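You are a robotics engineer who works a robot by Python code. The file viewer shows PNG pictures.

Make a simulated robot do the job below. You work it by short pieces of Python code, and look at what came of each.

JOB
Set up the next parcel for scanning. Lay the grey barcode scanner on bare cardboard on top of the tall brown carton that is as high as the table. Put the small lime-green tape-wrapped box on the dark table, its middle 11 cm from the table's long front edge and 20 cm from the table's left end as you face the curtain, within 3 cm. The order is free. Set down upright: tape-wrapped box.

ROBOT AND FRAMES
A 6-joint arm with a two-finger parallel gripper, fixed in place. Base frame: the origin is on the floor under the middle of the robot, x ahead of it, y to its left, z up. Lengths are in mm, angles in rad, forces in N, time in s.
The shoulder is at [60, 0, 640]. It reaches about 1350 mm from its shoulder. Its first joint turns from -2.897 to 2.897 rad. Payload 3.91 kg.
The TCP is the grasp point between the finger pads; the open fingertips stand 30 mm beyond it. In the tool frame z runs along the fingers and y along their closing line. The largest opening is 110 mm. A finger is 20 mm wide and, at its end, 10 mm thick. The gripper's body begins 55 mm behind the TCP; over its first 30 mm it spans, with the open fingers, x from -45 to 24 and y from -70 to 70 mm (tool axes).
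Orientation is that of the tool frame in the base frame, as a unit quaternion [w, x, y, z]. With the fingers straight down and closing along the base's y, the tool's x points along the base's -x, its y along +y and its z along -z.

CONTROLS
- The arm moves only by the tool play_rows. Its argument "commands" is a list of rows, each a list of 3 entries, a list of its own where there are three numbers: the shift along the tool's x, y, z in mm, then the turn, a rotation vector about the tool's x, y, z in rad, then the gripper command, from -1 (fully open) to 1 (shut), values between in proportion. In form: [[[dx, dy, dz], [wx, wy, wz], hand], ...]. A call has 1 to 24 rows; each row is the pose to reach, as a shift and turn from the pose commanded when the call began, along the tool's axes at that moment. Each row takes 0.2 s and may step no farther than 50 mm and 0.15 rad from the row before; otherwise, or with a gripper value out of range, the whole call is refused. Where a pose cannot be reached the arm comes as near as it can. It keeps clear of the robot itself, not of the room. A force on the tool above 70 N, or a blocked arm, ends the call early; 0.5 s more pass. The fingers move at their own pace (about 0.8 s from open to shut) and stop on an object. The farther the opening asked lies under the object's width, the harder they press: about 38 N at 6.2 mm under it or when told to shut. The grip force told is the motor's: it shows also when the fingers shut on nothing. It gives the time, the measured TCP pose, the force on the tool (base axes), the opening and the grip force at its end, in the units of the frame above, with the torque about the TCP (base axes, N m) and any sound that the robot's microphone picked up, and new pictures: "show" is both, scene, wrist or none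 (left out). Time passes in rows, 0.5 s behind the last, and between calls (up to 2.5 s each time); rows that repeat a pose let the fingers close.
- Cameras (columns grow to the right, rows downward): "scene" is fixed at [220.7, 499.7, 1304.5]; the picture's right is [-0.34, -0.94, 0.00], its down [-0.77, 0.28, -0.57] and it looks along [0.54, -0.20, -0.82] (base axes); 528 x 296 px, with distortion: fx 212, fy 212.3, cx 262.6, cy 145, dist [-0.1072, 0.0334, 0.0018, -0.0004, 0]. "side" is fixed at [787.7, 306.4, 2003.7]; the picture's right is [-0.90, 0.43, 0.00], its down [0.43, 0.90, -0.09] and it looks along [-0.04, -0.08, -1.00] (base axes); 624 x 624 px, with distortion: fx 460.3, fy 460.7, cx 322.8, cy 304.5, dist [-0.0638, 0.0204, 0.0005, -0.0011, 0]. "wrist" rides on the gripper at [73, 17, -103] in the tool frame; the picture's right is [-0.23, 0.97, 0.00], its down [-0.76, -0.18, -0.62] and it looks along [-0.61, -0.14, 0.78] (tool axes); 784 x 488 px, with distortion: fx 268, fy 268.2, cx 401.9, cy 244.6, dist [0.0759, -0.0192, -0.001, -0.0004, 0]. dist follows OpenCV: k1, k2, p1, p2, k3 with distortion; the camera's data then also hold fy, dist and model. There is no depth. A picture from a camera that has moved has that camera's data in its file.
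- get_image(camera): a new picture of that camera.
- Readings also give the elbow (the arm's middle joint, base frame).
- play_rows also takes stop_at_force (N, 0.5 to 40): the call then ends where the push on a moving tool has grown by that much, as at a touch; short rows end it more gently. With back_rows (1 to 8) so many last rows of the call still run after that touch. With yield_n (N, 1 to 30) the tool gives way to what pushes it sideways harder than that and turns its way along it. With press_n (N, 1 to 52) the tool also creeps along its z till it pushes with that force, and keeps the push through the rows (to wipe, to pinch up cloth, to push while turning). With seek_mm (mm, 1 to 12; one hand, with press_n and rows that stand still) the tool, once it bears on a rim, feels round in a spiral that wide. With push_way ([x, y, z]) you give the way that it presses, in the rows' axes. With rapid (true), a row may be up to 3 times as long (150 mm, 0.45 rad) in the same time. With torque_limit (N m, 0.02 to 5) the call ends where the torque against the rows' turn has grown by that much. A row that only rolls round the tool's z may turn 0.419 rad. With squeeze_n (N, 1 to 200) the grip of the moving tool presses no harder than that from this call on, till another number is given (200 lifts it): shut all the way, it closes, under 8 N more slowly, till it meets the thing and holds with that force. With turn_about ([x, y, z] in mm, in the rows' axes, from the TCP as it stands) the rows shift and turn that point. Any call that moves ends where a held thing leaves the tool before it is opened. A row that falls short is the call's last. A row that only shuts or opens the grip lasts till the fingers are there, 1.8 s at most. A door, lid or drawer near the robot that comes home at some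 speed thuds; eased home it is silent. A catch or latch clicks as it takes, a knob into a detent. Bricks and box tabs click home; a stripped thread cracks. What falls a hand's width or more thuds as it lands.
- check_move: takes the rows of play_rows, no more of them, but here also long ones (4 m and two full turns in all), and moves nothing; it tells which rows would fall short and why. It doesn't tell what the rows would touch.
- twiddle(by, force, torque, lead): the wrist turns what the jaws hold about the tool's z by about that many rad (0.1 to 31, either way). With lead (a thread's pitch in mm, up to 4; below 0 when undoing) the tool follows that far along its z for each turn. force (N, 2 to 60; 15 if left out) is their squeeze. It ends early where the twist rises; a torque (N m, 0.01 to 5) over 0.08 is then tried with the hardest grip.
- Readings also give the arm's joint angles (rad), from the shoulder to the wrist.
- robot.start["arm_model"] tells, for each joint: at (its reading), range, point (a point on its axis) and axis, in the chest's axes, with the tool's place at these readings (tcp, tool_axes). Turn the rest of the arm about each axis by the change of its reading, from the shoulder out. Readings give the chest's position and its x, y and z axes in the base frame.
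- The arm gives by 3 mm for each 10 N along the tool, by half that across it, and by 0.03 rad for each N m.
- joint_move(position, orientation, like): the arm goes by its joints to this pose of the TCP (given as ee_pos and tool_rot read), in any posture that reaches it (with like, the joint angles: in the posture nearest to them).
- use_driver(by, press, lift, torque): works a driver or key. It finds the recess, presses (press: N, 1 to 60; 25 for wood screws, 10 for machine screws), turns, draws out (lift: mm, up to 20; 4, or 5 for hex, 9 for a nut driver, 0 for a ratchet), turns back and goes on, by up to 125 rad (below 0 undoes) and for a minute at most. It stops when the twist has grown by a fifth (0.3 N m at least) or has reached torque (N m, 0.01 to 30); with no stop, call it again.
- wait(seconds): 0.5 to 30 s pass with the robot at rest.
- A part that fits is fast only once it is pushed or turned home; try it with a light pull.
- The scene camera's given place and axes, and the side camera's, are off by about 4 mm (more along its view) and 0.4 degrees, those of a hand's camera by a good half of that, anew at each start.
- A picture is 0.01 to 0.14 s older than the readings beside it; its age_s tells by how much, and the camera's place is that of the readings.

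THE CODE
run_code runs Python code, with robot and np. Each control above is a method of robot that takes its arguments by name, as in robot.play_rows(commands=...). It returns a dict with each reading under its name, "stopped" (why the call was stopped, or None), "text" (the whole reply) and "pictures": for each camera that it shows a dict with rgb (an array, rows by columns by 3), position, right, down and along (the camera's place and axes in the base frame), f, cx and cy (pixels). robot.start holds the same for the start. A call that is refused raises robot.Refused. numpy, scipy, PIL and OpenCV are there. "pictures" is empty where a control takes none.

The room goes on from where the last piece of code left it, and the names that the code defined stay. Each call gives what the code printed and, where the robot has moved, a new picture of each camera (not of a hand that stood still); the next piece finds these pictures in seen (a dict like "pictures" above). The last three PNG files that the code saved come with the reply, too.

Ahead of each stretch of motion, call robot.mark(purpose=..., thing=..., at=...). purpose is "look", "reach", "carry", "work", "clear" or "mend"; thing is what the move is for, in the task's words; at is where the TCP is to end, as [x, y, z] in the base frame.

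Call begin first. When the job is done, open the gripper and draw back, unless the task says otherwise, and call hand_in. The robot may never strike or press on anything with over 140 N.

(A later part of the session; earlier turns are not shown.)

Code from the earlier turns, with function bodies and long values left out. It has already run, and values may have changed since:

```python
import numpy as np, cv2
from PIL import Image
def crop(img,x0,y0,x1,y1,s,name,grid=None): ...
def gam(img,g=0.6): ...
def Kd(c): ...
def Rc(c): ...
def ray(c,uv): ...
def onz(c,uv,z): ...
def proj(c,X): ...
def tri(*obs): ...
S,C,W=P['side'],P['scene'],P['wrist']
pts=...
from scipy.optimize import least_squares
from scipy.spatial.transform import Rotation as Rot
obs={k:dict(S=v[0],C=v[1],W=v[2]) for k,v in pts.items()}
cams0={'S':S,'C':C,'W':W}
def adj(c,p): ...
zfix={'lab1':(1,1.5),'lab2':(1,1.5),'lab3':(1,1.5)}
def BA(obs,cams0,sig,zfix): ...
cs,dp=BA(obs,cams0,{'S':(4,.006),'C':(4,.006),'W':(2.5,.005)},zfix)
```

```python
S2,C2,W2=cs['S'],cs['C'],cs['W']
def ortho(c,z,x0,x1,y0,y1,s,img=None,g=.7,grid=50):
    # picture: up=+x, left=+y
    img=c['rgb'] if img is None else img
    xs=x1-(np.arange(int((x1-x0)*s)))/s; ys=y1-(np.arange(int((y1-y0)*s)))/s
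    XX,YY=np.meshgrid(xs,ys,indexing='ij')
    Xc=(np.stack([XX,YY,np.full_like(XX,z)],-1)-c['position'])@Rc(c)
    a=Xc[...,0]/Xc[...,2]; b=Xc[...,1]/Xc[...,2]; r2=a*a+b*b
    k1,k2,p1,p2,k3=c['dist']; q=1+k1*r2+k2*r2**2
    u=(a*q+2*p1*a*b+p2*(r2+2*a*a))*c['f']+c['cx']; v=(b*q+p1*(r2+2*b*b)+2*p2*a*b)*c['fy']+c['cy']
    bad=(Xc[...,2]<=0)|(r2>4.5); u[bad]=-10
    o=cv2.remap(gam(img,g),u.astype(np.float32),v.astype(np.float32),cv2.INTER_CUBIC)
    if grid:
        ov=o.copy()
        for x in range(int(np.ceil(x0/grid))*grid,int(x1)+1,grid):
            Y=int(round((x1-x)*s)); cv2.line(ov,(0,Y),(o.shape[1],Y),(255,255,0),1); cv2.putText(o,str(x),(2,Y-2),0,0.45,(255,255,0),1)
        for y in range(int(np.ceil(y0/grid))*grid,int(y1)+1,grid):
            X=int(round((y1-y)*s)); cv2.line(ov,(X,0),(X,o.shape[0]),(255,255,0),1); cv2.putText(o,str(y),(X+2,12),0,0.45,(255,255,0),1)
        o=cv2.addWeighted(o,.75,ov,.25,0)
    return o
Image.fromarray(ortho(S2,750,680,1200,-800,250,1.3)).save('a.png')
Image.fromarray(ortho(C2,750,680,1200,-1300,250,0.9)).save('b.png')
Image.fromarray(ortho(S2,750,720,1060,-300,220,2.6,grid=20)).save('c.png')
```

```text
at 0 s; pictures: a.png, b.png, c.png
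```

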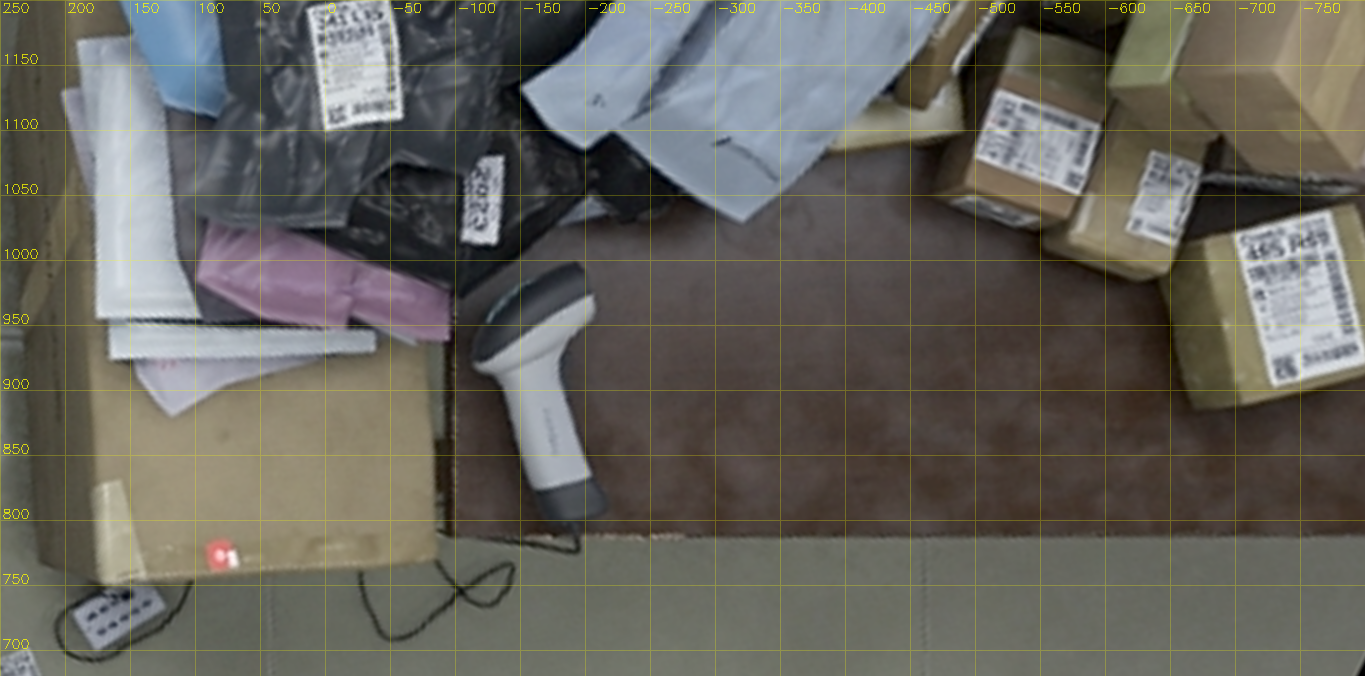

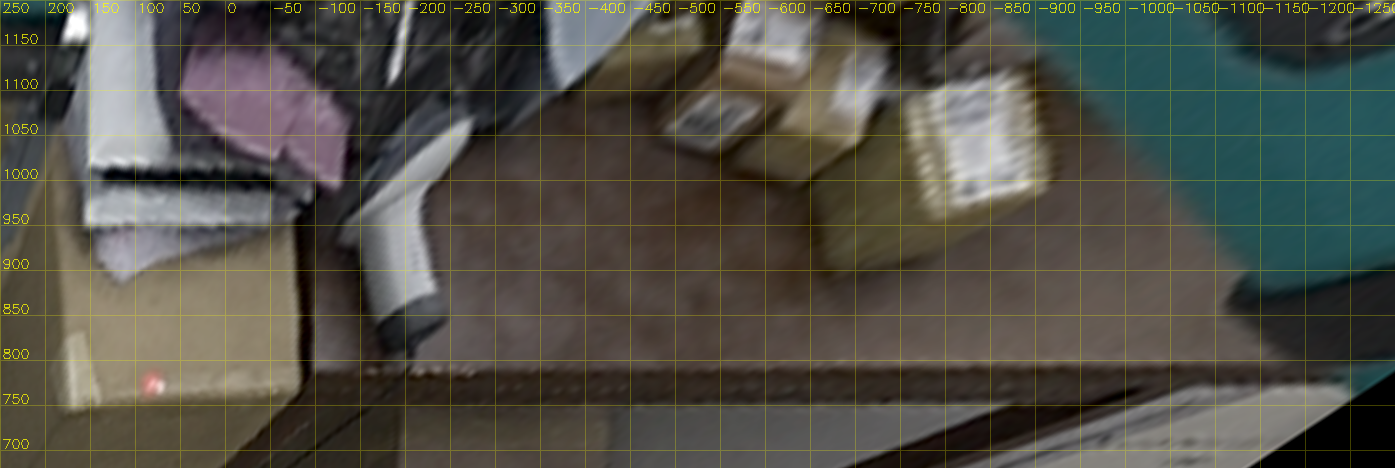

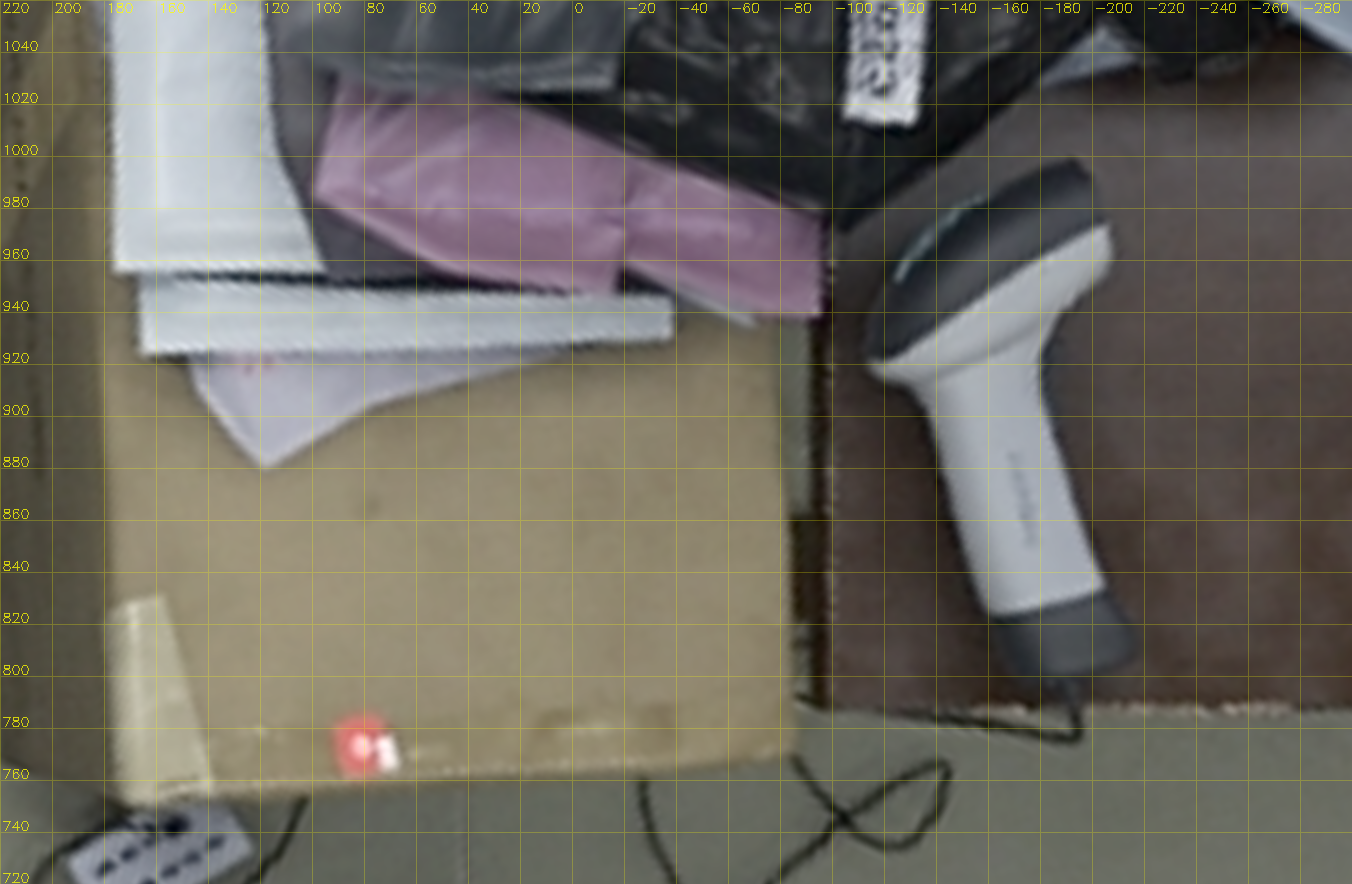

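```python
print('cord',tri((S2,(244.5,188.5)),(C2,(366,67.5)),(W2,(126,300))))
print('text a',tri((S2,(228,201)),(W2,(146,322))),'text b',tri((S2,(217,209)),(W2,(162,332))))
print('nose',tri((S2,(183.5,211.3)),(C2,(345.5,37.5))))
print('back',tri((S2,(214,232)),(C2,(336,55))))
print('bluebag',tri((S2,(150,183.5)),(C2,(359,32))), tri((S2,(141,253)),(C2,(321,7))))
print('wall',onz(S2,(245,602),0),onz(S2,(600,424),0))
print('low carton',[onz(S2,p,445).round() for p in [(418,557),(492,508),(437.5,417.3),(358,463)]])
print('board',tri((S2,(379,584)),(W2,(679,173.5))), tri((S2,(264,388)),(W2,(407,193))))

def q2R(q): return Rot.from_quat([q[1],q[2],q[3],q[0]]).as_matrix()
R0=np.diag([-1.,1,-1])
def Ryaw(deg): return Rot.from_euler('z',deg,degrees=True).as_matrix()@R0
cmd={'p':np.array(robot.start['ee_pos'],float),'R':q2R(robot.start['tool_rot'])}
def hand(w): return float(np.clip(1-2*w/110.,-1,1))
def torows(poses):
    rows=[]
    for p,R,h in poses:
        d=cmd['R'].T@(np.array(p)-cmd['p']); w=Rot.from_matrix(cmd['R'].T@R).as_rotvec()
        rows.append([[float(x) for x in d],[float(x) for x in w],float(h)])
    return rows
def bez(ctrl,n=400):
    from scipy.interpolate import BSpline
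    ctrl=np.array(ctrl,float); k=min(3,len(ctrl)-1); m=len(ctrl)
    t=np.r_[np.zeros(k),np.linspace(0,1,m-k+1),np.ones(k)]
    return BSpline(t,ctrl,k)(np.linspace(0,1,n))
def path(ctrl,R1,h0,h1,n,up=3,down=4,rs=(0,1),hs=(0,1),Rs=None):
    Pp=bez(ctrl); s=np.r_[0,np.cumsum(np.linalg.norm(np.diff(Pp,axis=0),axis=1))]
    i=np.arange(n)+.5
    v=np.minimum(1,np.minimum(i/up,(n-i)/down)); f=np.cumsum(v)/v.sum()
    Ra=cmd['R'] if Rs is None else Rs
    w=Rot.from_matrix(Ra.T@R1).as_rotvec(); out=[]
    for a in f:
        p=np.array([np.interp(a*s[-1],s,Pp[:,j]) for j in range(3)])
        b=np.clip((a-rs[0])/(rs[1]-rs[0]),0,1); c=np.clip((a-hs[0])/(hs[1]-hs[0]),0,1)
        out.append((p,Ra@Rot.from_rotvec(w*b).as_matrix(),h0+(h1-h0)*c))
    return out
def stats(poses):
    ps=np.array([cmd['p']]+[p for p,_,_ in poses]); Rs=[cmd['R']]+[R for _,R,_ in poses]
    print('n',len(poses),'max step',np.linalg.norm(np.diff(ps,axis=0),axis=1).max().round(1),'max turn',round(max(Rot.from_matrix(a.T@b).magnitude() for a,b in zip(Rs,Rs[1:])),3))
def play(poses,**k):
    r=robot.play_rows(commands=torows(poses),**k)
    if r['stopped']: cmd['p']=np.array(r['ee_pos'],float); cmd['R']=q2R(r['tool_rot'])
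    else: cmd['p']=np.array(poses[-1][0],float); cmd['R']=poses[-1][1]
    print(r['text']); return r
boxc=np.array([703.4,897.7])
p1=path([cmd['p'],[640,700,900],[700,885,680],[*boxc,595]],Ryaw(-34),-1,-1,18,rs=(0,.9))
stats(p1); print(np.array([p for p,_,_ in p1]).round())
print(robot.check_move(commands=torows(p1+[([*boxc,490],Ryaw(-34),-1)]))['text'])
```

```text
cord (array([ 795.3, -180.7,  769.7]), [array([-0.6,  0.9]), array([-0.1,  0. ]), array([-2.2, -0.5])])
text a (array([ 847.8, -162. ,  790.1]), [array([ 0., -0.]), array([0., 0.])]) text b (array([ 883.6, -154.2,  792.2]), [array([ 0.1, -0.2]), array([0.3, 0. ])])
nose (array([ 966.4, -175.7,  817.3]), [array([-0.1,  1. ]), array([ 0.6, -0. ])])
back (array([ 920.2, -107.6,  766.9]), [array([-0. ,  0.1]), array([ 0., -0.])])
bluebag (array([1019.6, -295.5,  801.4]), [array([-0.1,  0.4]), array([ 0.3, -0. ])]) (array([1086.6,  -89.8,  912.7]), [array([-0. ,  0.1]), array([ 0., -0.])])
wall [1547.60467329 1132.4601443     0.        ] [-162.19757312 1139.35230275    0.        ]
low carton [array([ 803., 1066.,  445.]), array([ 510., 1034.,  445.]), array([542., 685., 445.]), array([848., 703., 445.])]
board (array([ 953.1, 1074.4,  473.5]), [array([0.3, 0.2]), array([-0.7,  0.3])]) (array([1090.7,  351.6,   -5.5]), [array([-0.1, -0.7]), array([0.7, 0.1])])
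n 18 max step 45.7 max turn 0.045
[[ 568.  452. 1038.]
 [ 574.  471. 1027.]
 [ 583.  502. 1008.]
 [ 594.  540.  984.]
 [ 605.  576.  958.]
 [ 615.  612.  932.]
 [ 626.  647.  904.]
 [ 636.  680.  875.]
 [ 646.  713.  845.]
 [ 656.  745.  814.]
 [ 666.  776.  782.]
 [ 675.  806.  748.]
 [ 684.  834.  713.]
 [ 692.  860.  677.]
 [ 698.  880.  643.]
 [ 702.  892.  617.]
 [ 703.  897.  601.]
 [ 703.  898.  595.]]
every row is in reach
at 0 s; pictures: scene, wrist, side
```

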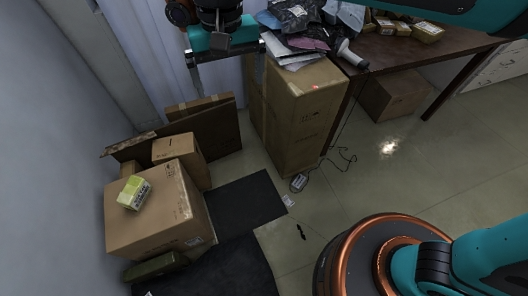

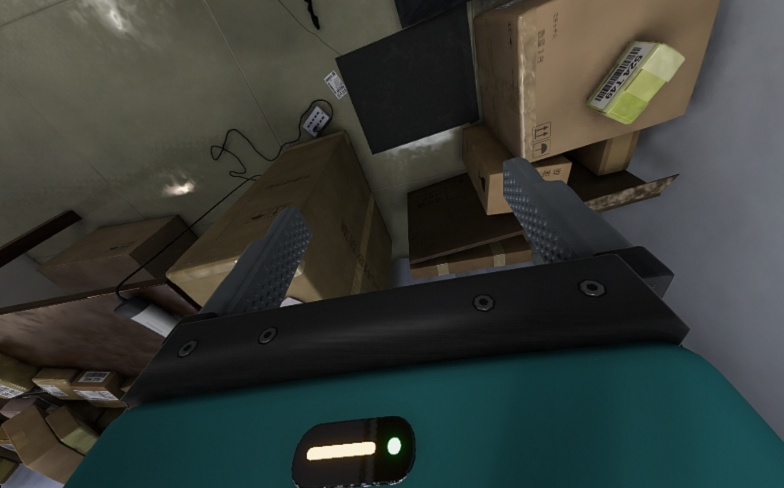

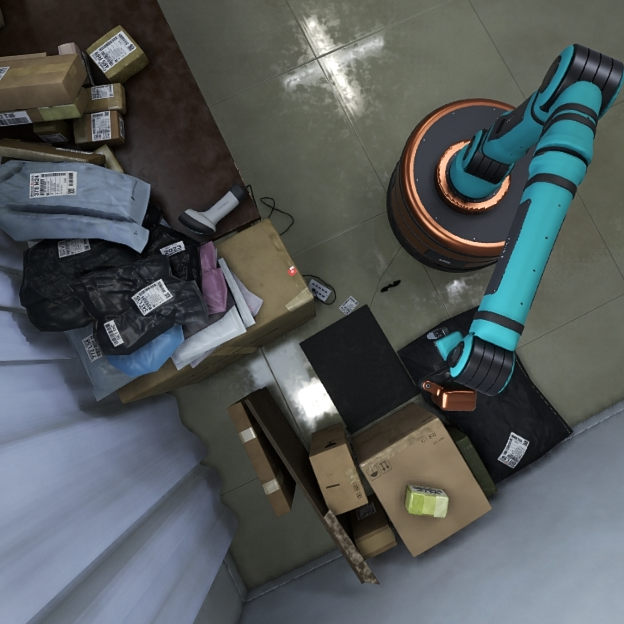

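```python
robot.mark(purpose="reach",thing="small lime-green tape-wrapped box",at=[703,898,490])
r=play(p1)
```

```text
time_s: 5.0
ee_pos: [702.8, 895.0, 595.1]
tool_rot: [-0.001, 0.29, 0.957, 0.0]
contact_force: [-0.1, -0.2, 0.1]
ft_torque: [0.0, 0.01, -0.02]
grip_width: 109.8
gripper_force: 0.0
joint angles: [-0.948, 1.105, 0.0, 0.653, 0.002, 1.379, 1.536]
elbow: [380.8, 446.8, 865.1]
joints allow a turn about the tool's z of: [1.396, -4.538]
chest position: [62.8, 3.1, 638.3]
chest axes: [[1.0, 0.0, -0.0046], [0.0, 1.0, -0.005], [0.0046, 0.005, 1.0]]
at 5 s; pictures: scene, wrist, side
```

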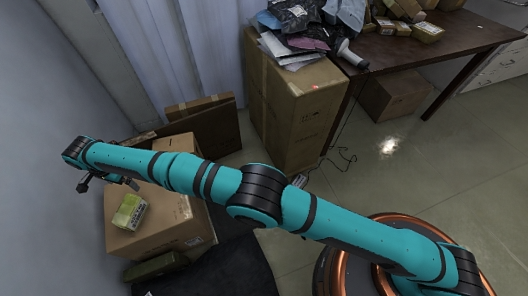

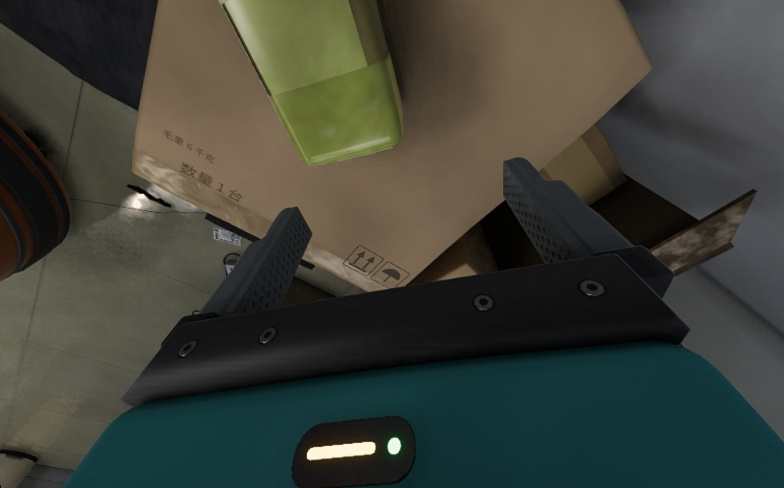

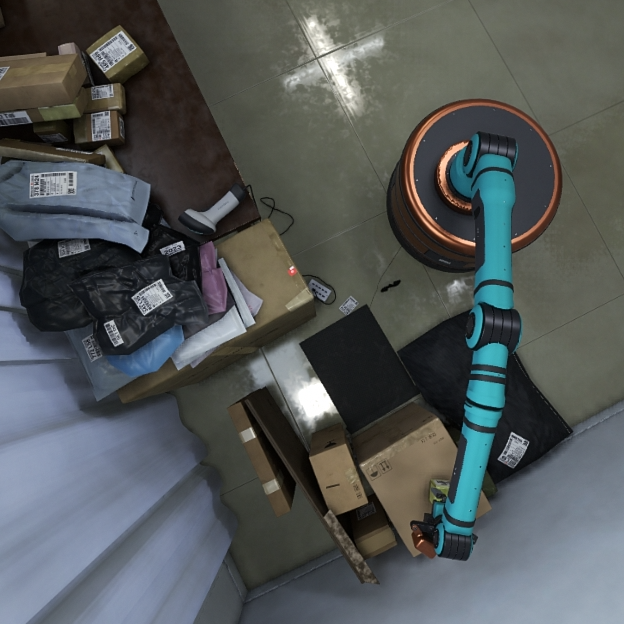

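```python
def fix(c,key):
    d=dict(cs[key]); d['rgb']=c['rgb']; return d
Sb,Cb,Wb=fix(seen['side'],'S'),fix(seen['scene'],'C'),seen['wrist']
print({a:b for a,b in Wb.items() if a!='rgb'})
def pair(a,b,x0,y0,x1,y1,s,name,grid=10,g=.7):
    crop(gam(a,g),x0,y0,x1,y1,s,'_1.png',grid);crop(gam(b,g),x0,y0,x1,y1,s,'_2.png',grid)
    im=np.hstack([np.array(Image.open('_1.png')),np.array(Image.open('_2.png'))]); import os; os.remove('_1.png'); os.remove('_2.png'); Image.fromarray(im).save(name)
pair(S['rgb'],Sb['rgb'],390,455,480,565,8,'a.png')
pair(C['rgb'],Cb['rgb'],95,160,170,250,10,'b.png',5)
crop(gam(Wb['rgb'],.8),190,0,450,200,5,'c.png',10)
```

```text
{'position': array([652.4, 949.8, 696.8]), 'right': array([ 0.7287,  0.6848, -0.0017]), 'down': array([ 0.5374, -0.5704,  0.6211]), 'along': array([ 0.4243, -0.4535, -0.7838]), 'f': 268.0, 'cx': 401.9, 'cy': 244.6, 'fy': 268.2, 'dist': array([ 0.0759, -0.0192, -0.001 , -0.0004,  0.    ]), 'model': 'radial', 'age_s': 0.12}
at 5 s; pictures: a.png, b.png, c.png
```

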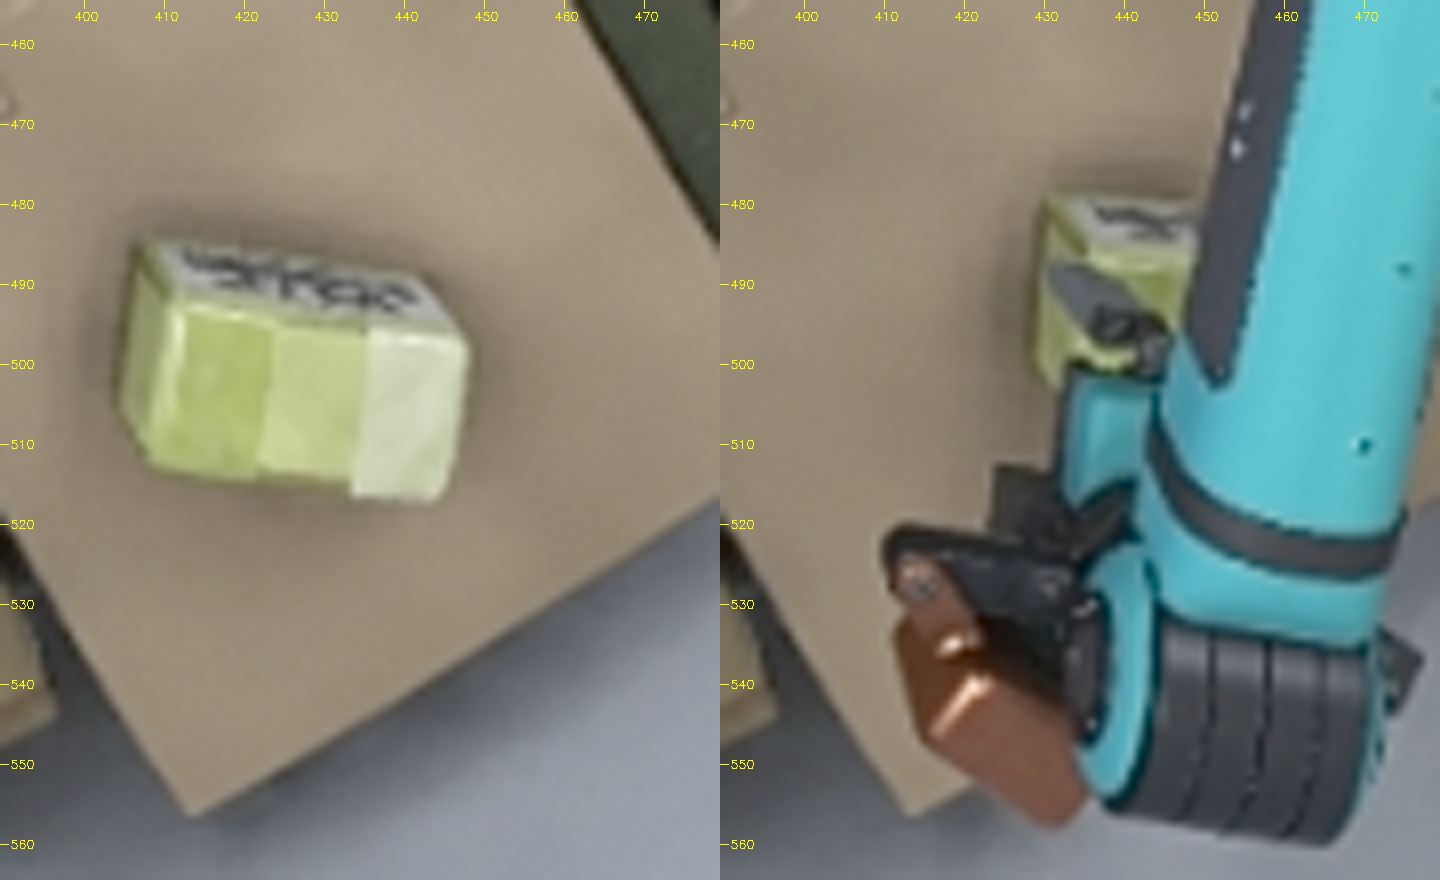

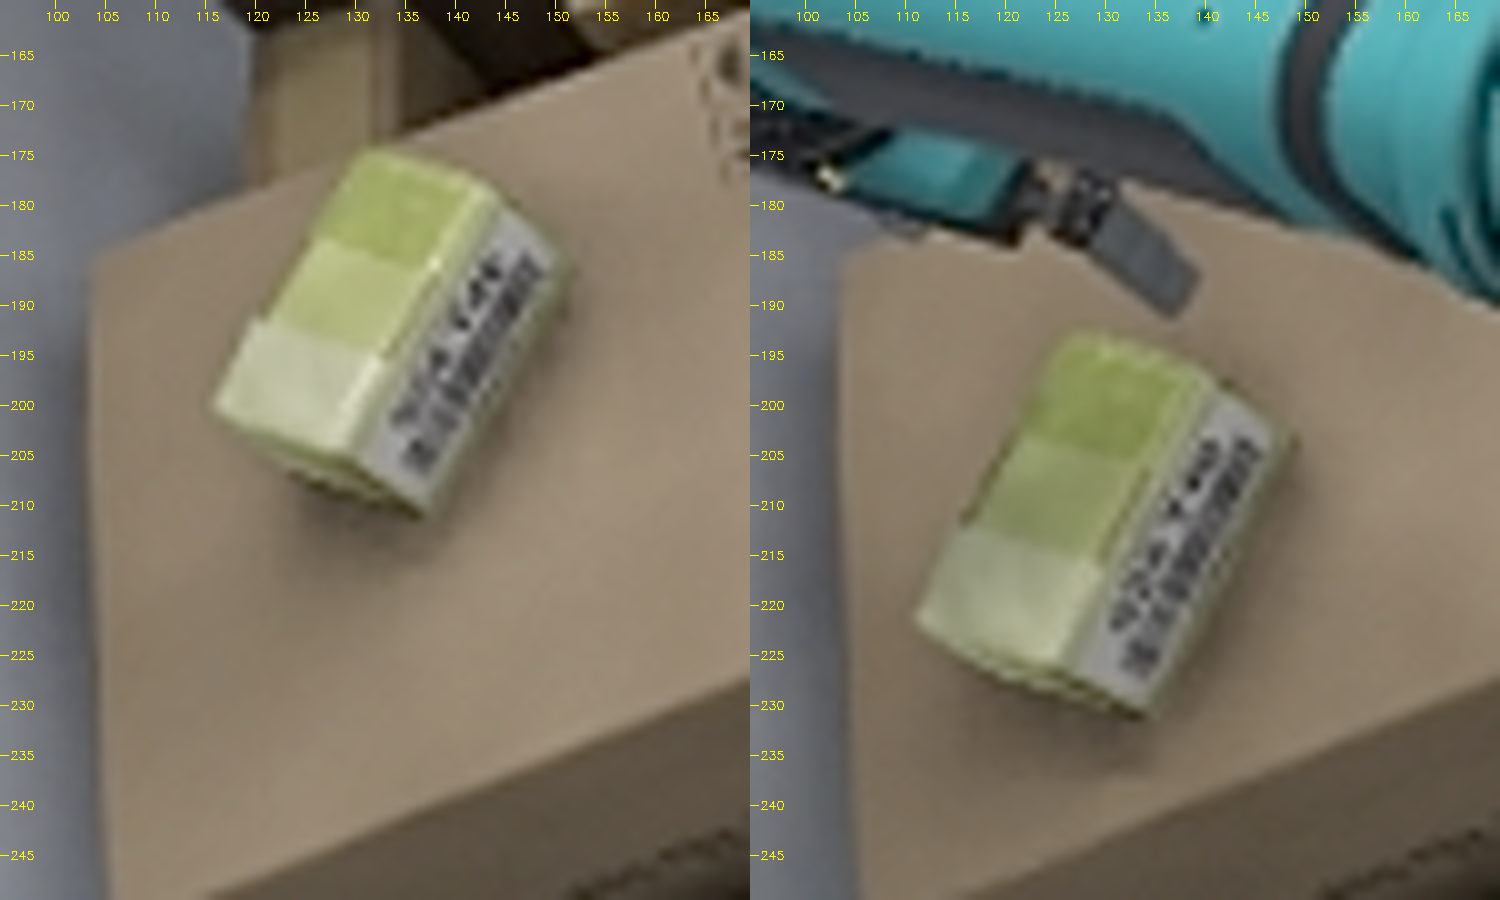

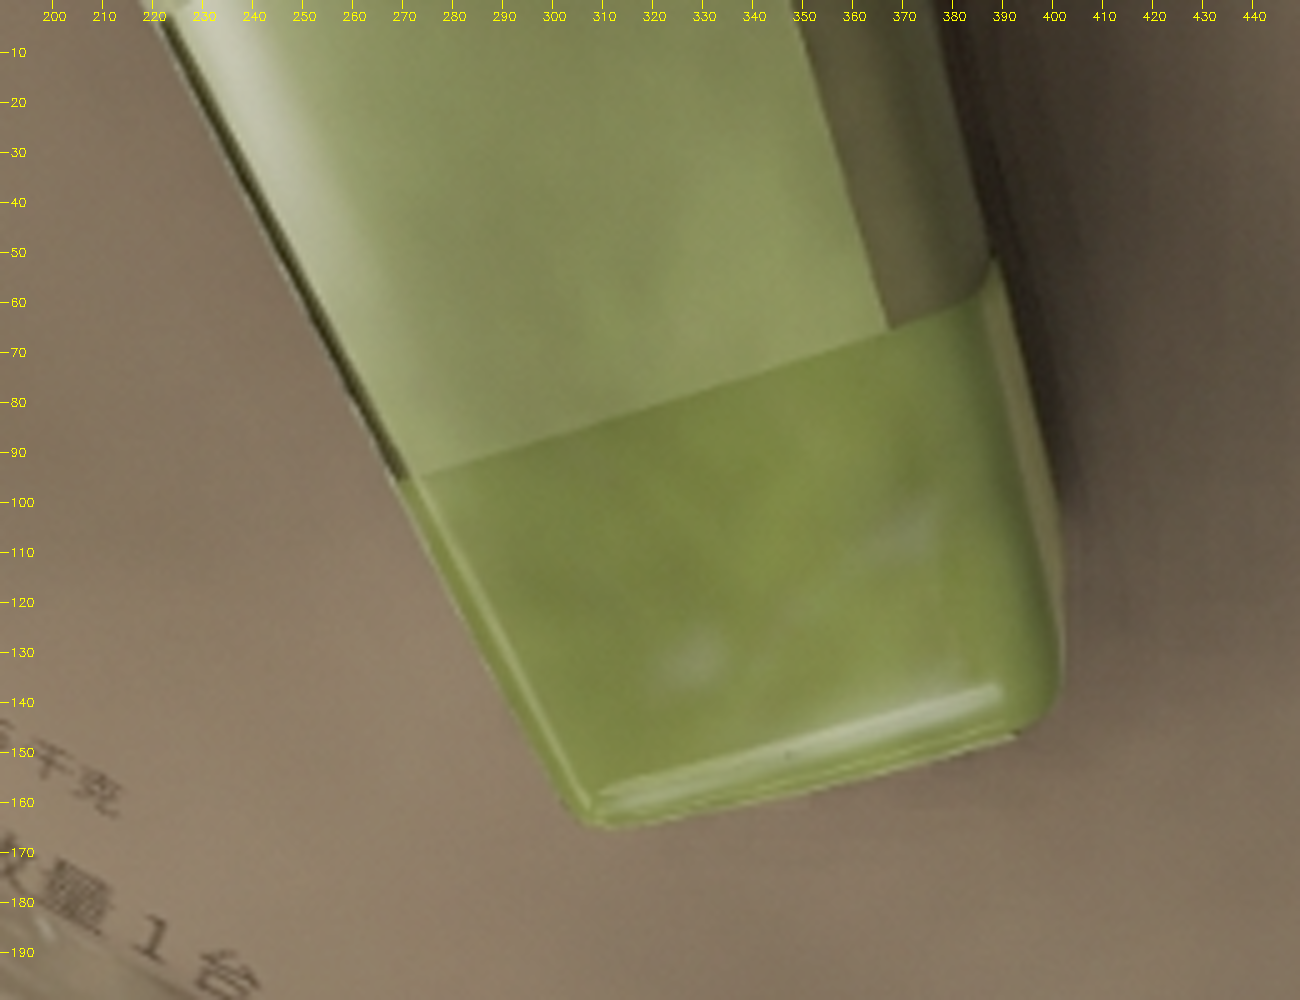

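```python
g=robot.get_image(camera='scene'); print(g.keys())
gi=g['pictures']['scene']['rgb']
d=np.abs(cv2.GaussianBlur(gi,(3,3),0).astype(int)-cv2.GaussianBlur(Cb['rgb'],(3,3),0))[185:240,105:155]; print('diff',d.mean(),d.max(), g.get('time_s'))
# wrist camera correction in the tool frame
def wfix(c):
    Rt=Rc(W).T@Rc(W2); dt=Rc(W).T@(W2['position']-W['position'])
    R=Rc(c); d=dict(c); d['position']=np.array(c['position'],float)+R@dt; d['right'],d['down'],d['along']=(R@Rt).T; return d
Wb2=wfix(Wb)
sc={'A':(141,197.3),'B':(126,226.5),'C':(110.7,221.5),'D':(126,191.5),"A'":(149.5,203),"B'":(134.3,231.5)}
zz={'A':520,'B':518,'C':519,'D':523,"A'":446,"B'":447}
Q={k:onz(Cb,v,zz[k]) for k,v in sc.items()}
for k in Q: print(k,Q[k].round(1))
print('centre',np.mean([Q[k] for k in 'ABCD'],0))
print('A',tri((Sb,(435.3,486)),(Cb,sc['A']),(Wb2,(306,167))))
print("A'",tri((Sb,(430,478.3)),(Cb,sc["A'"])))
print('D',tri((Cb,sc['D']),(Wb2,(403,144))))
print('t3',tri((Cb,(134.2,206)),(Wb2,(270,95.5))))
print('t4',tri((Cb,(121.7,203)),(Wb2,(367.5,65.5))))
print('carton corner',tri((S2,(413.5,556.7)),(C2,(103.3,185)),(W2,(683.5,114))), tri((Sb,(413.5,556.7)),(Cb,(103.3,185)),(Wb2,(651.5,68))))
Image.fromarray(ortho(Wb2,523,540,760,760,980,4,grid=20)).save('a.png')
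Image.fromarray(ortho(Cb,523,520,760,760,1000,4,grid=20)).save('b.png')
```

```text
dict_keys(['stopped', 'text', 'taken', 'pictures'])
diff 0.43054545454545456 2 None
A [652.3 853.1 520. ]
B [554.1 914.7 518. ]
C [591.4 971.8 519. ]
D [696.1 911.2 523. ]
A' [654.9 851.7 446. ]
B' [553.4 919.5 447. ]
centre [623.46919066 912.70662273 520.        ]
A (array([654.8, 853.6, 521. ]), [array([ 0. , -0.7]), array([-0.3, -0.6]), array([-0. , -3.2])])
A' (array([654.2, 851.8, 447.5]), [array([-0.1, -0.2]), array([-0.2,  0. ])])
D (array([692.3, 909. , 527.6]), [array([-0.1,  0.2]), array([0.5, 1.6])])
t3 (array([620.9, 877.5, 526.9]), [array([ 0. , -0.1]), array([-0.2, -0.5])])
t4 (array([650.4, 925.8, 526.3]), [array([ 0.2, -0.2]), array([-0.4, -2.5])])
carton corner (array([ 816. , 1061.4,  438.2]), [array([-0. , -0.1]), array([0. , 0.1]), array([0.2, 0.2])]) (array([ 815.8, 1060.8,  438.8]), [array([-0. , -0.2]), array([0.1, 0. ]), array([ 1.6, -0.4])])
at 5 s; pictures: a.png, b.png
```

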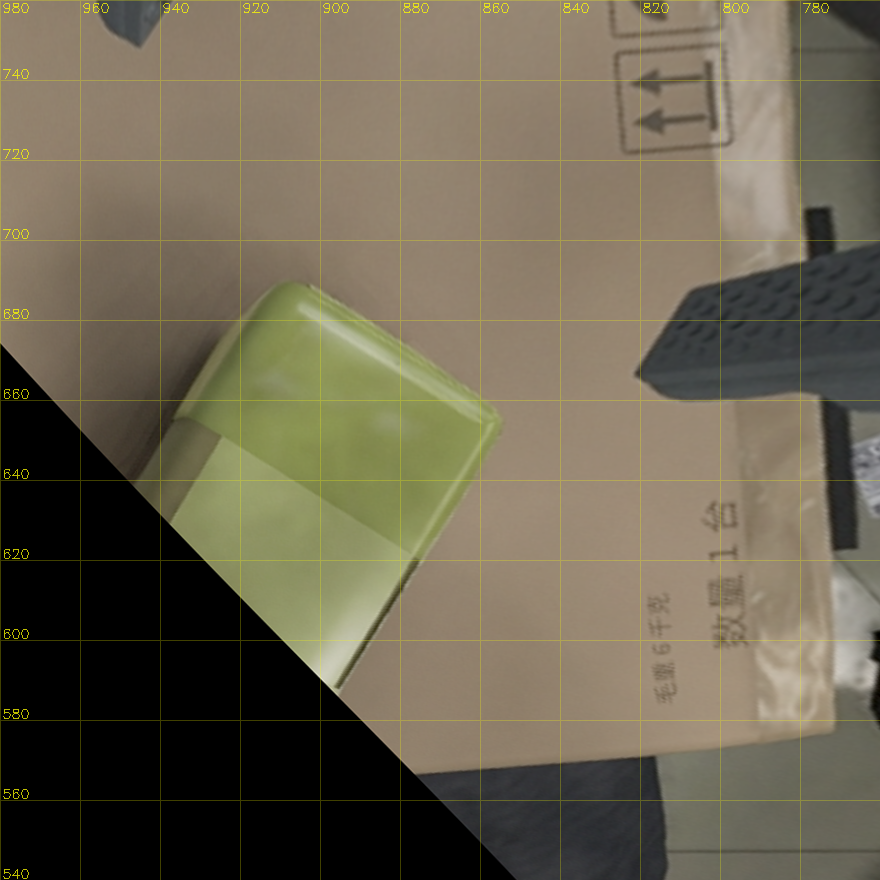

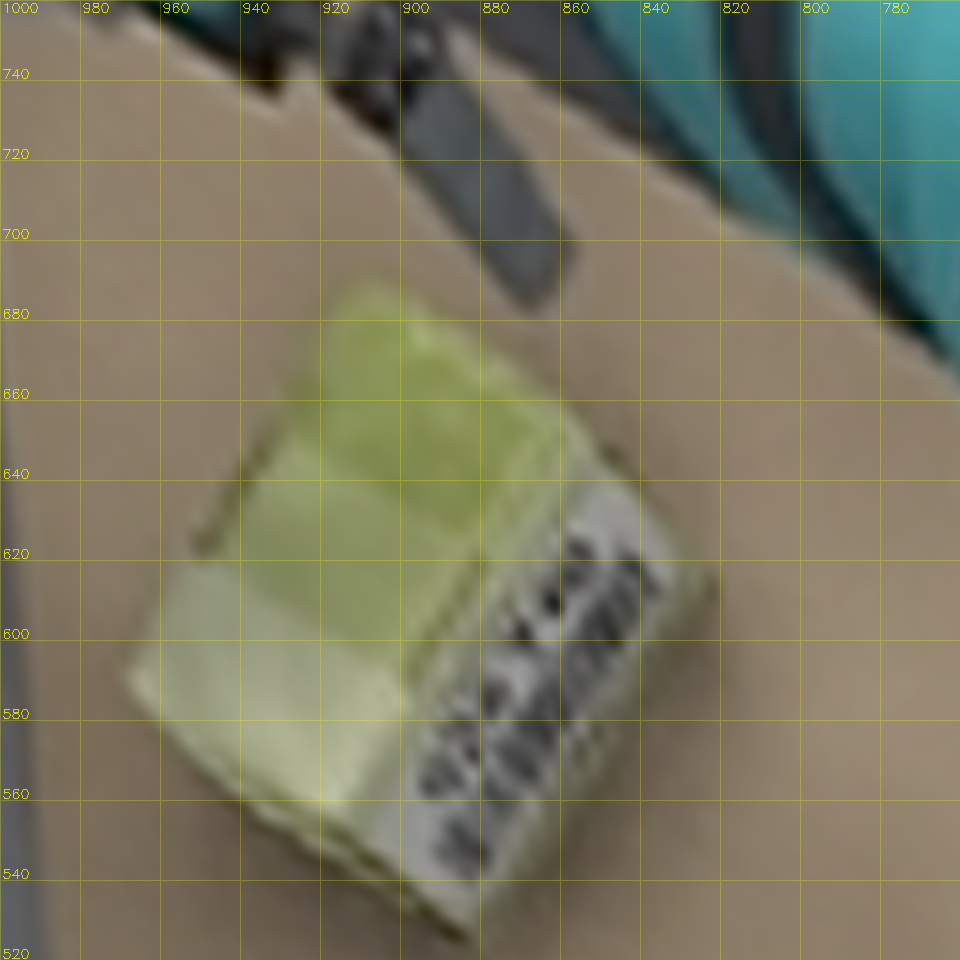

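```python
boxc=np.array([623.5,913.0])
robot.mark(purpose="reach",thing="small lime-green tape-wrapped box",at=[623.5,913,492])
p2=path([cmd['p'],[640,908,595],[*boxc,585],[*boxc,550],[*boxc,492]],Ryaw(-33),-1,-1,9,up=2,down=4)
stats(p2); print(np.array([p for p,_,_ in p2]).round())
r=play(p2)
```

```text
n 9 max step 28.3 max turn 0.003
[[696. 899. 595.]
 [676. 902. 595.]
 [648. 907. 592.]
 [627. 912. 577.]
 [624. 913. 549.]
 [624. 913. 524.]
 [624. 913. 506.]
 [624. 913. 496.]
 [624. 913. 492.]]
time_s: 7.3
ee_pos: [621.5, 910.4, 491.9]
tool_rot: [0.0, 0.286, 0.958, -0.001]
contact_force: [-1.0, 0.2, 0.8]
ft_torque: [-0.02, 0.0, -0.02]
grip_width: 109.8
gripper_force: 0.0
joint angles: [-1.019, 1.08, 0.0, 0.895, 0.0, 1.161, 1.599]
elbow: [345.0, 463.4, 878.3]
joints allow a turn about the tool's z of: [1.396, -4.538]
chest position: [62.6, 3.2, 638.3]
chest axes: [[1.0, 0.0, -0.0042], [0.0, 1.0, -0.0052], [0.0042, 0.0052, 1.0]]
at 7 s; pictures: scene, wrist, side
```

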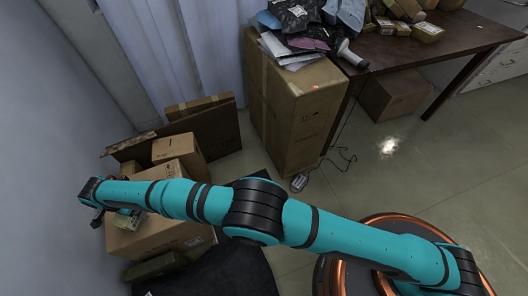

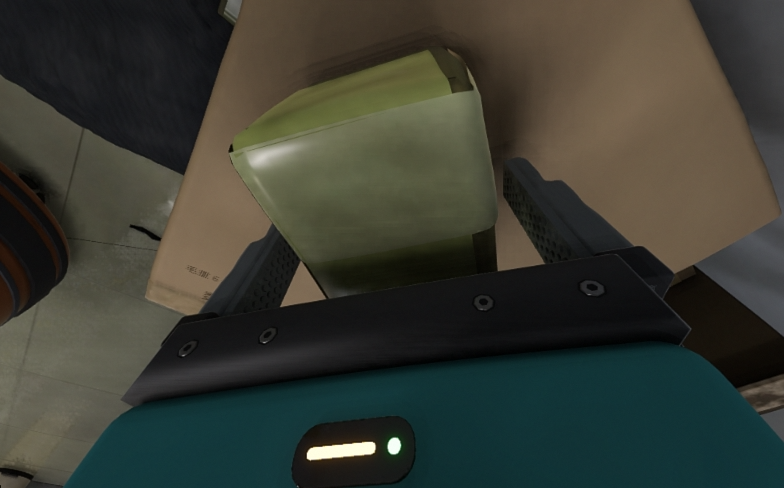

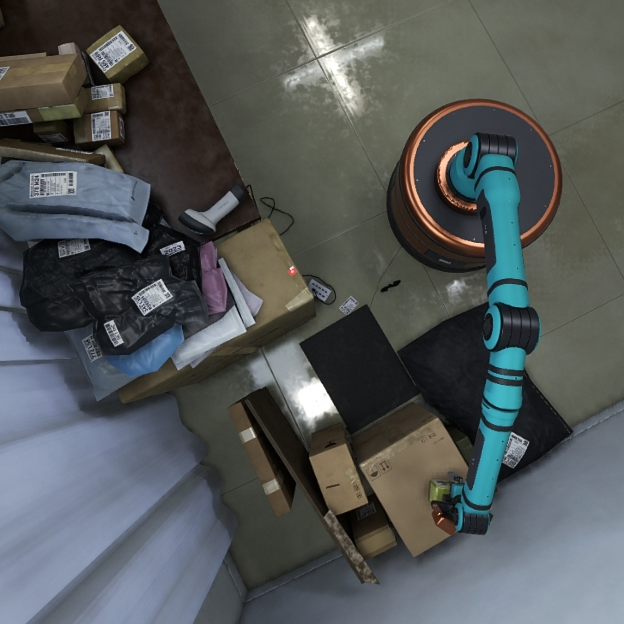

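```python
Wc=wfix(seen['wrist']); Rt=q2R(r['tool_rot']); pt=np.array(r['ee_pos'])
loc={}
for k,uv in {'B':(230,153),'C':(477,89),'l':(328,298),'r':(496,268),'l2':(299,259),'r2':(497,222)}.items():
    loc[k]=Rt.T@(onz(Wc,uv,523)-pt); print(k,loc[k].round(1))
off=(loc['l2'][1]+loc['r2'][1])/2; print('offset y',off)
if abs(off)<6:
    r=play([(cmd['p'],cmd['R'],1)],squeeze_n=25)
```

```text
B [ 58.2 -32.1 -31.1]
C [ 58.8  31.5 -31.2]
l [ -1.7 -30.4 -31. ]
r [  0.2  35.4 -31.2]
l2 [ 20.2 -32.1 -31.1]
r2 [ 20.6  35.9 -31.2]
offset y 1.9090333795499
time_s: 9.8
ee_pos: [621.9, 910.0, 491.9]
tool_rot: [-0.001, 0.286, 0.958, -0.001]
contact_force: [0.2, 0.4, 0.0]
mean force: [-0.2, -0.01, 0.35]
ft_torque: [0.09, 0.02, -0.05]
grip_width: 69.9
gripper_force: 22.8
joint angles: [-1.019, 1.08, 0.0, 0.897, 0.002, 1.159, 1.599]
elbow: [345.0, 463.4, 878.3]
joints allow a turn about the tool's z of: [1.396, -4.538]
chest position: [62.6, 3.2, 638.3]
chest axes: [[1.0, -0.0002, -0.0042], [0.0002, 1.0, -0.0052], [0.0042, 0.0052, 1.0]]
at 10 s; pictures: scene, wrist, side
```

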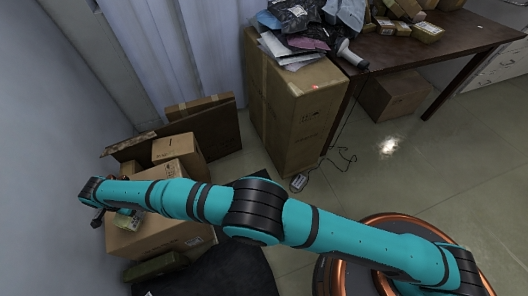

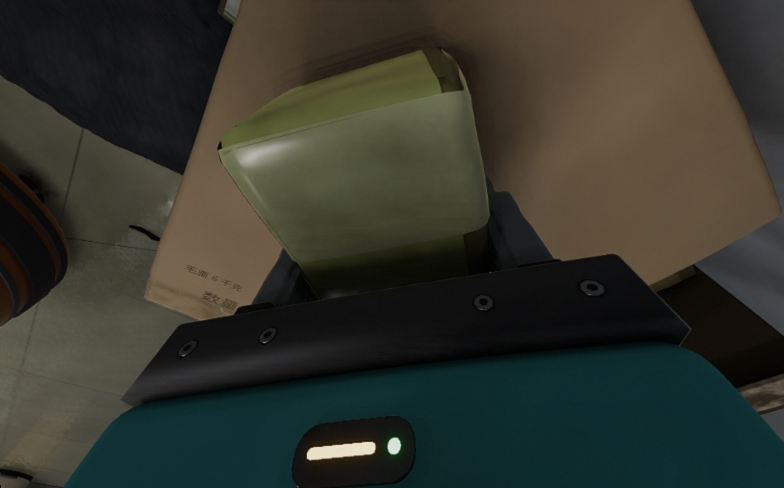

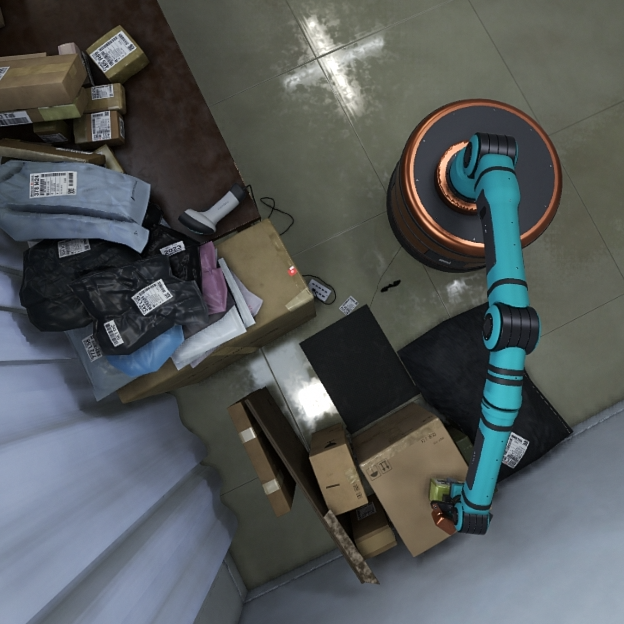

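```python
goal=np.array([898.,-298.])
ctrl=[cmd['p'],[623.5,913,600],[660,790,790],[760,380,935],[825,0,950],[885,-255,950],[*goal,915],[*goal,822]]
Pp=bez(ctrl,2000); s=np.r_[0,np.cumsum(np.linalg.norm(np.diff(Pp,axis=0),axis=1))]; print(s[-1])
def prof(n,up,down):
    i=np.arange(n)+.5; v=np.minimum(1,np.minimum(i/up,(n-i)/down)); return np.cumsum(v)/v.sum()
sa=600.
ss=np.r_[sa*prof(16,4,1.5), sa+(s[-1]-sa)*prof(24,1.5,4.5)]
yaw=-33+33*np.clip((ss-80)/(s[-1]-80-200),0,1)
p3=[(np.array([np.interp(a,s,Pp[:,j]) for j in range(3)]),Ryaw(y),1) for a,y in zip(ss,yaw)]
stats(p3); print(np.c_[np.array([p for p,_,_ in p3]),yaw].round())
print(robot.check_move(commands=torows(p3[::2]+[p3[-1],([*goal,800],Ryaw(0),1)]))['text'])
```

```text
1527.0458594446982
n 40 max step 45.0 max turn 0.021
[[ 624.  913.  498.  -33.]
 [ 624.  912.  514.  -33.]
 [ 625.  908.  542.  -33.]
 [ 628.  899.  580.  -33.]
 [ 633.  882.  622.  -32.]
 [ 639.  859.  660.  -30.]
 [ 646.  832.  695.  -29.]
 [ 655.  801.  727.  -28.]
 [ 664.  767.  755.  -27.]
 [ 673.  732.  781.  -26.]
 [ 682.  694.  804.  -24.]
 [ 692.  655.  824.  -23.]
 [ 702.  615.  843.  -22.]
 [ 712.  575.  859.  -21.]
 [ 721.  533.  874.  -20.]
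 [ 725.  519.  879.  -19.]
 [ 728.  506.  883.  -19.]
 [ 737.  464.  895.  -18.]
 [ 746.  423.  905.  -17.]
 [ 755.  381.  914.  -15.]
 [ 764.  338.  922.  -14.]
 [ 772.  296.  928.  -13.]
 [ 780.  253.  934.  -12.]
 [ 789.  210.  938.  -11.]
 [ 797.  167.  941.  -10.]
 [ 805.  124.  944.   -8.]
 [ 813.   81.  946.   -7.]
 [ 821.   38.  947.   -6.]
 [ 829.   -5.  948.   -5.]
 [ 838.  -48.  949.   -4.]
 [ 847.  -91.  949.   -3.]
 [ 857. -134.  948.   -1.]
 [ 867. -177.  946.   -0.]
 [ 877. -219.  942.    0.]
 [ 888. -260.  931.    0.]
 [ 895. -288.  899.    0.]
 [ 897. -296.  866.    0.]
 [ 898. -298.  842.    0.]
 [ 898. -298.  827.    0.]
 [ 898. -298.  822.    0.]]
every row is in reach
at 10 s; pictures: scene, wrist, side
```

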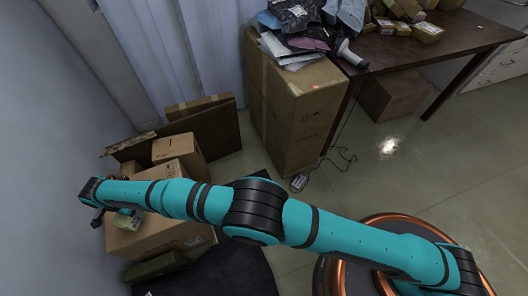

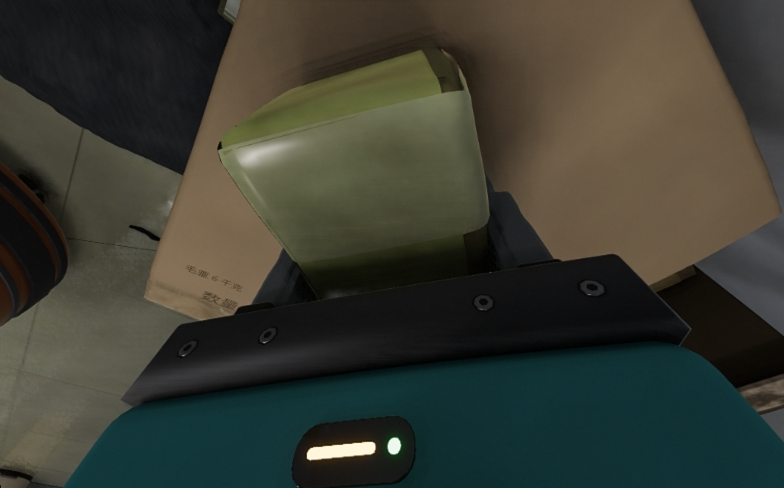

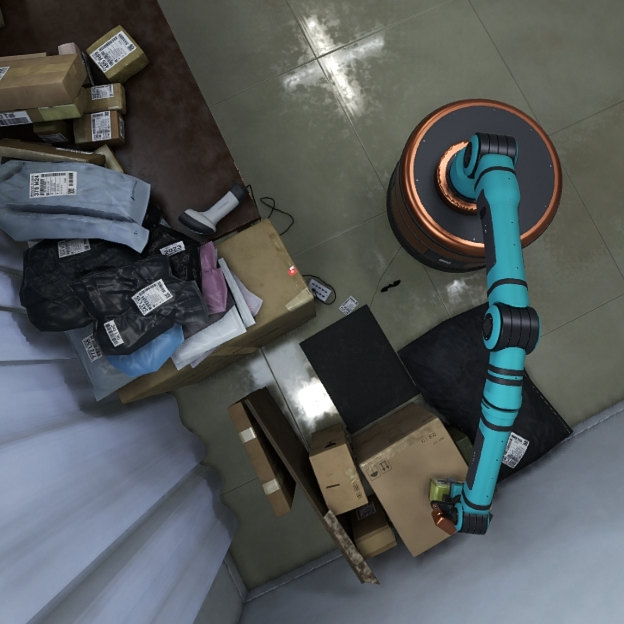

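```python
robot.mark(purpose="carry",thing="small lime-green tape-wrapped box",at=[898,-298,804])
r=play(p3[:16])
```

```text
time_s: 13.5
ee_pos: [721.6, 516.6, 881.5]
tool_rot: [0.002, 0.167, 0.986, -0.001]
contact_force: [0.2, 0.3, -1.5]
ft_torque: [-0.01, -0.02, -0.03]
grip_width: 69.9
gripper_force: 22.2
joint angles: [-0.665, 0.433, 0.0, 1.347, -0.003, 1.356, 1.002]
elbow: [287.3, 179.6, 1158.2]
joints allow a turn about the tool's z of: [1.92, -4.014]
chest position: [63.9, 2.8, 639.0]
chest axes: [[1.0, 0.0002, -0.0043], [-0.0002, 1.0, -0.0026], [0.0043, 0.0026, 1.0]]
at 14 s; pictures: scene, wrist, side
```

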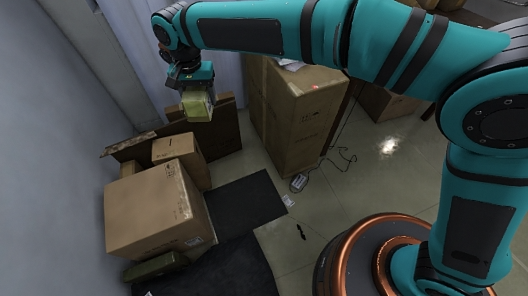

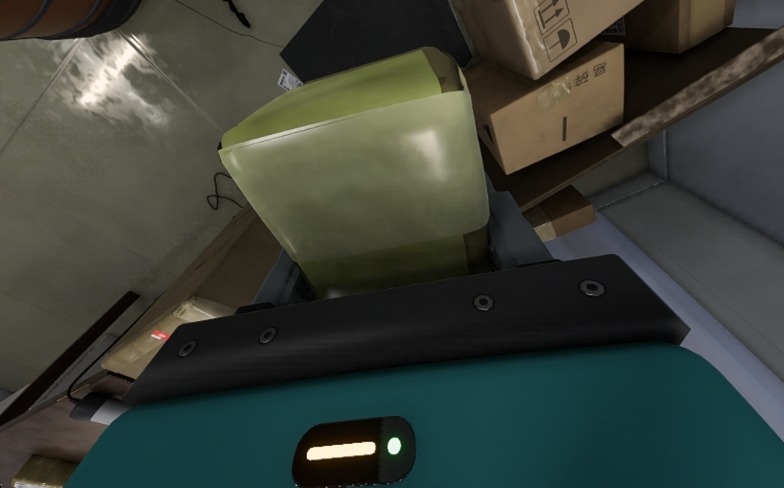

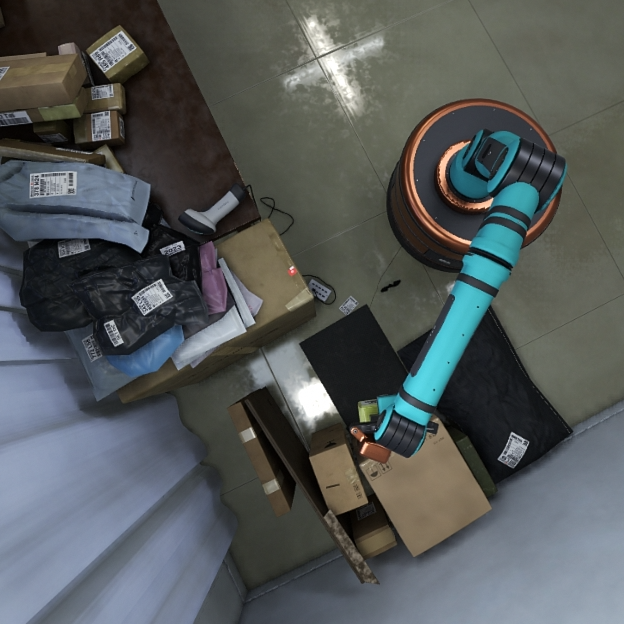

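```python
r=play(p3[16:])
```

```text
time_s: 19.6
ee_pos: [896.2, -299.7, 824.7]
tool_rot: [0.001, -0.002, 1.0, -0.003]
contact_force: [0.5, -1.0, -2.1]
ft_torque: [-0.04, 0.01, -0.02]
grip_width: 69.9
gripper_force: 22.9
joint angles: [0.344, 0.534, 0.0, 1.29, -0.003, 1.309, -0.346]
elbow: [380.4, -115.6, 1126.9]
joints allow a turn about the tool's z of: [3.316, -2.618]
chest position: [63.9, -1.2, 638.8]
chest axes: [[1.0, 0.0, -0.0053], [0.0, 1.0, 0.0016], [0.0053, -0.0016, 1.0]]
at 20 s; pictures: scene, wrist, side
```

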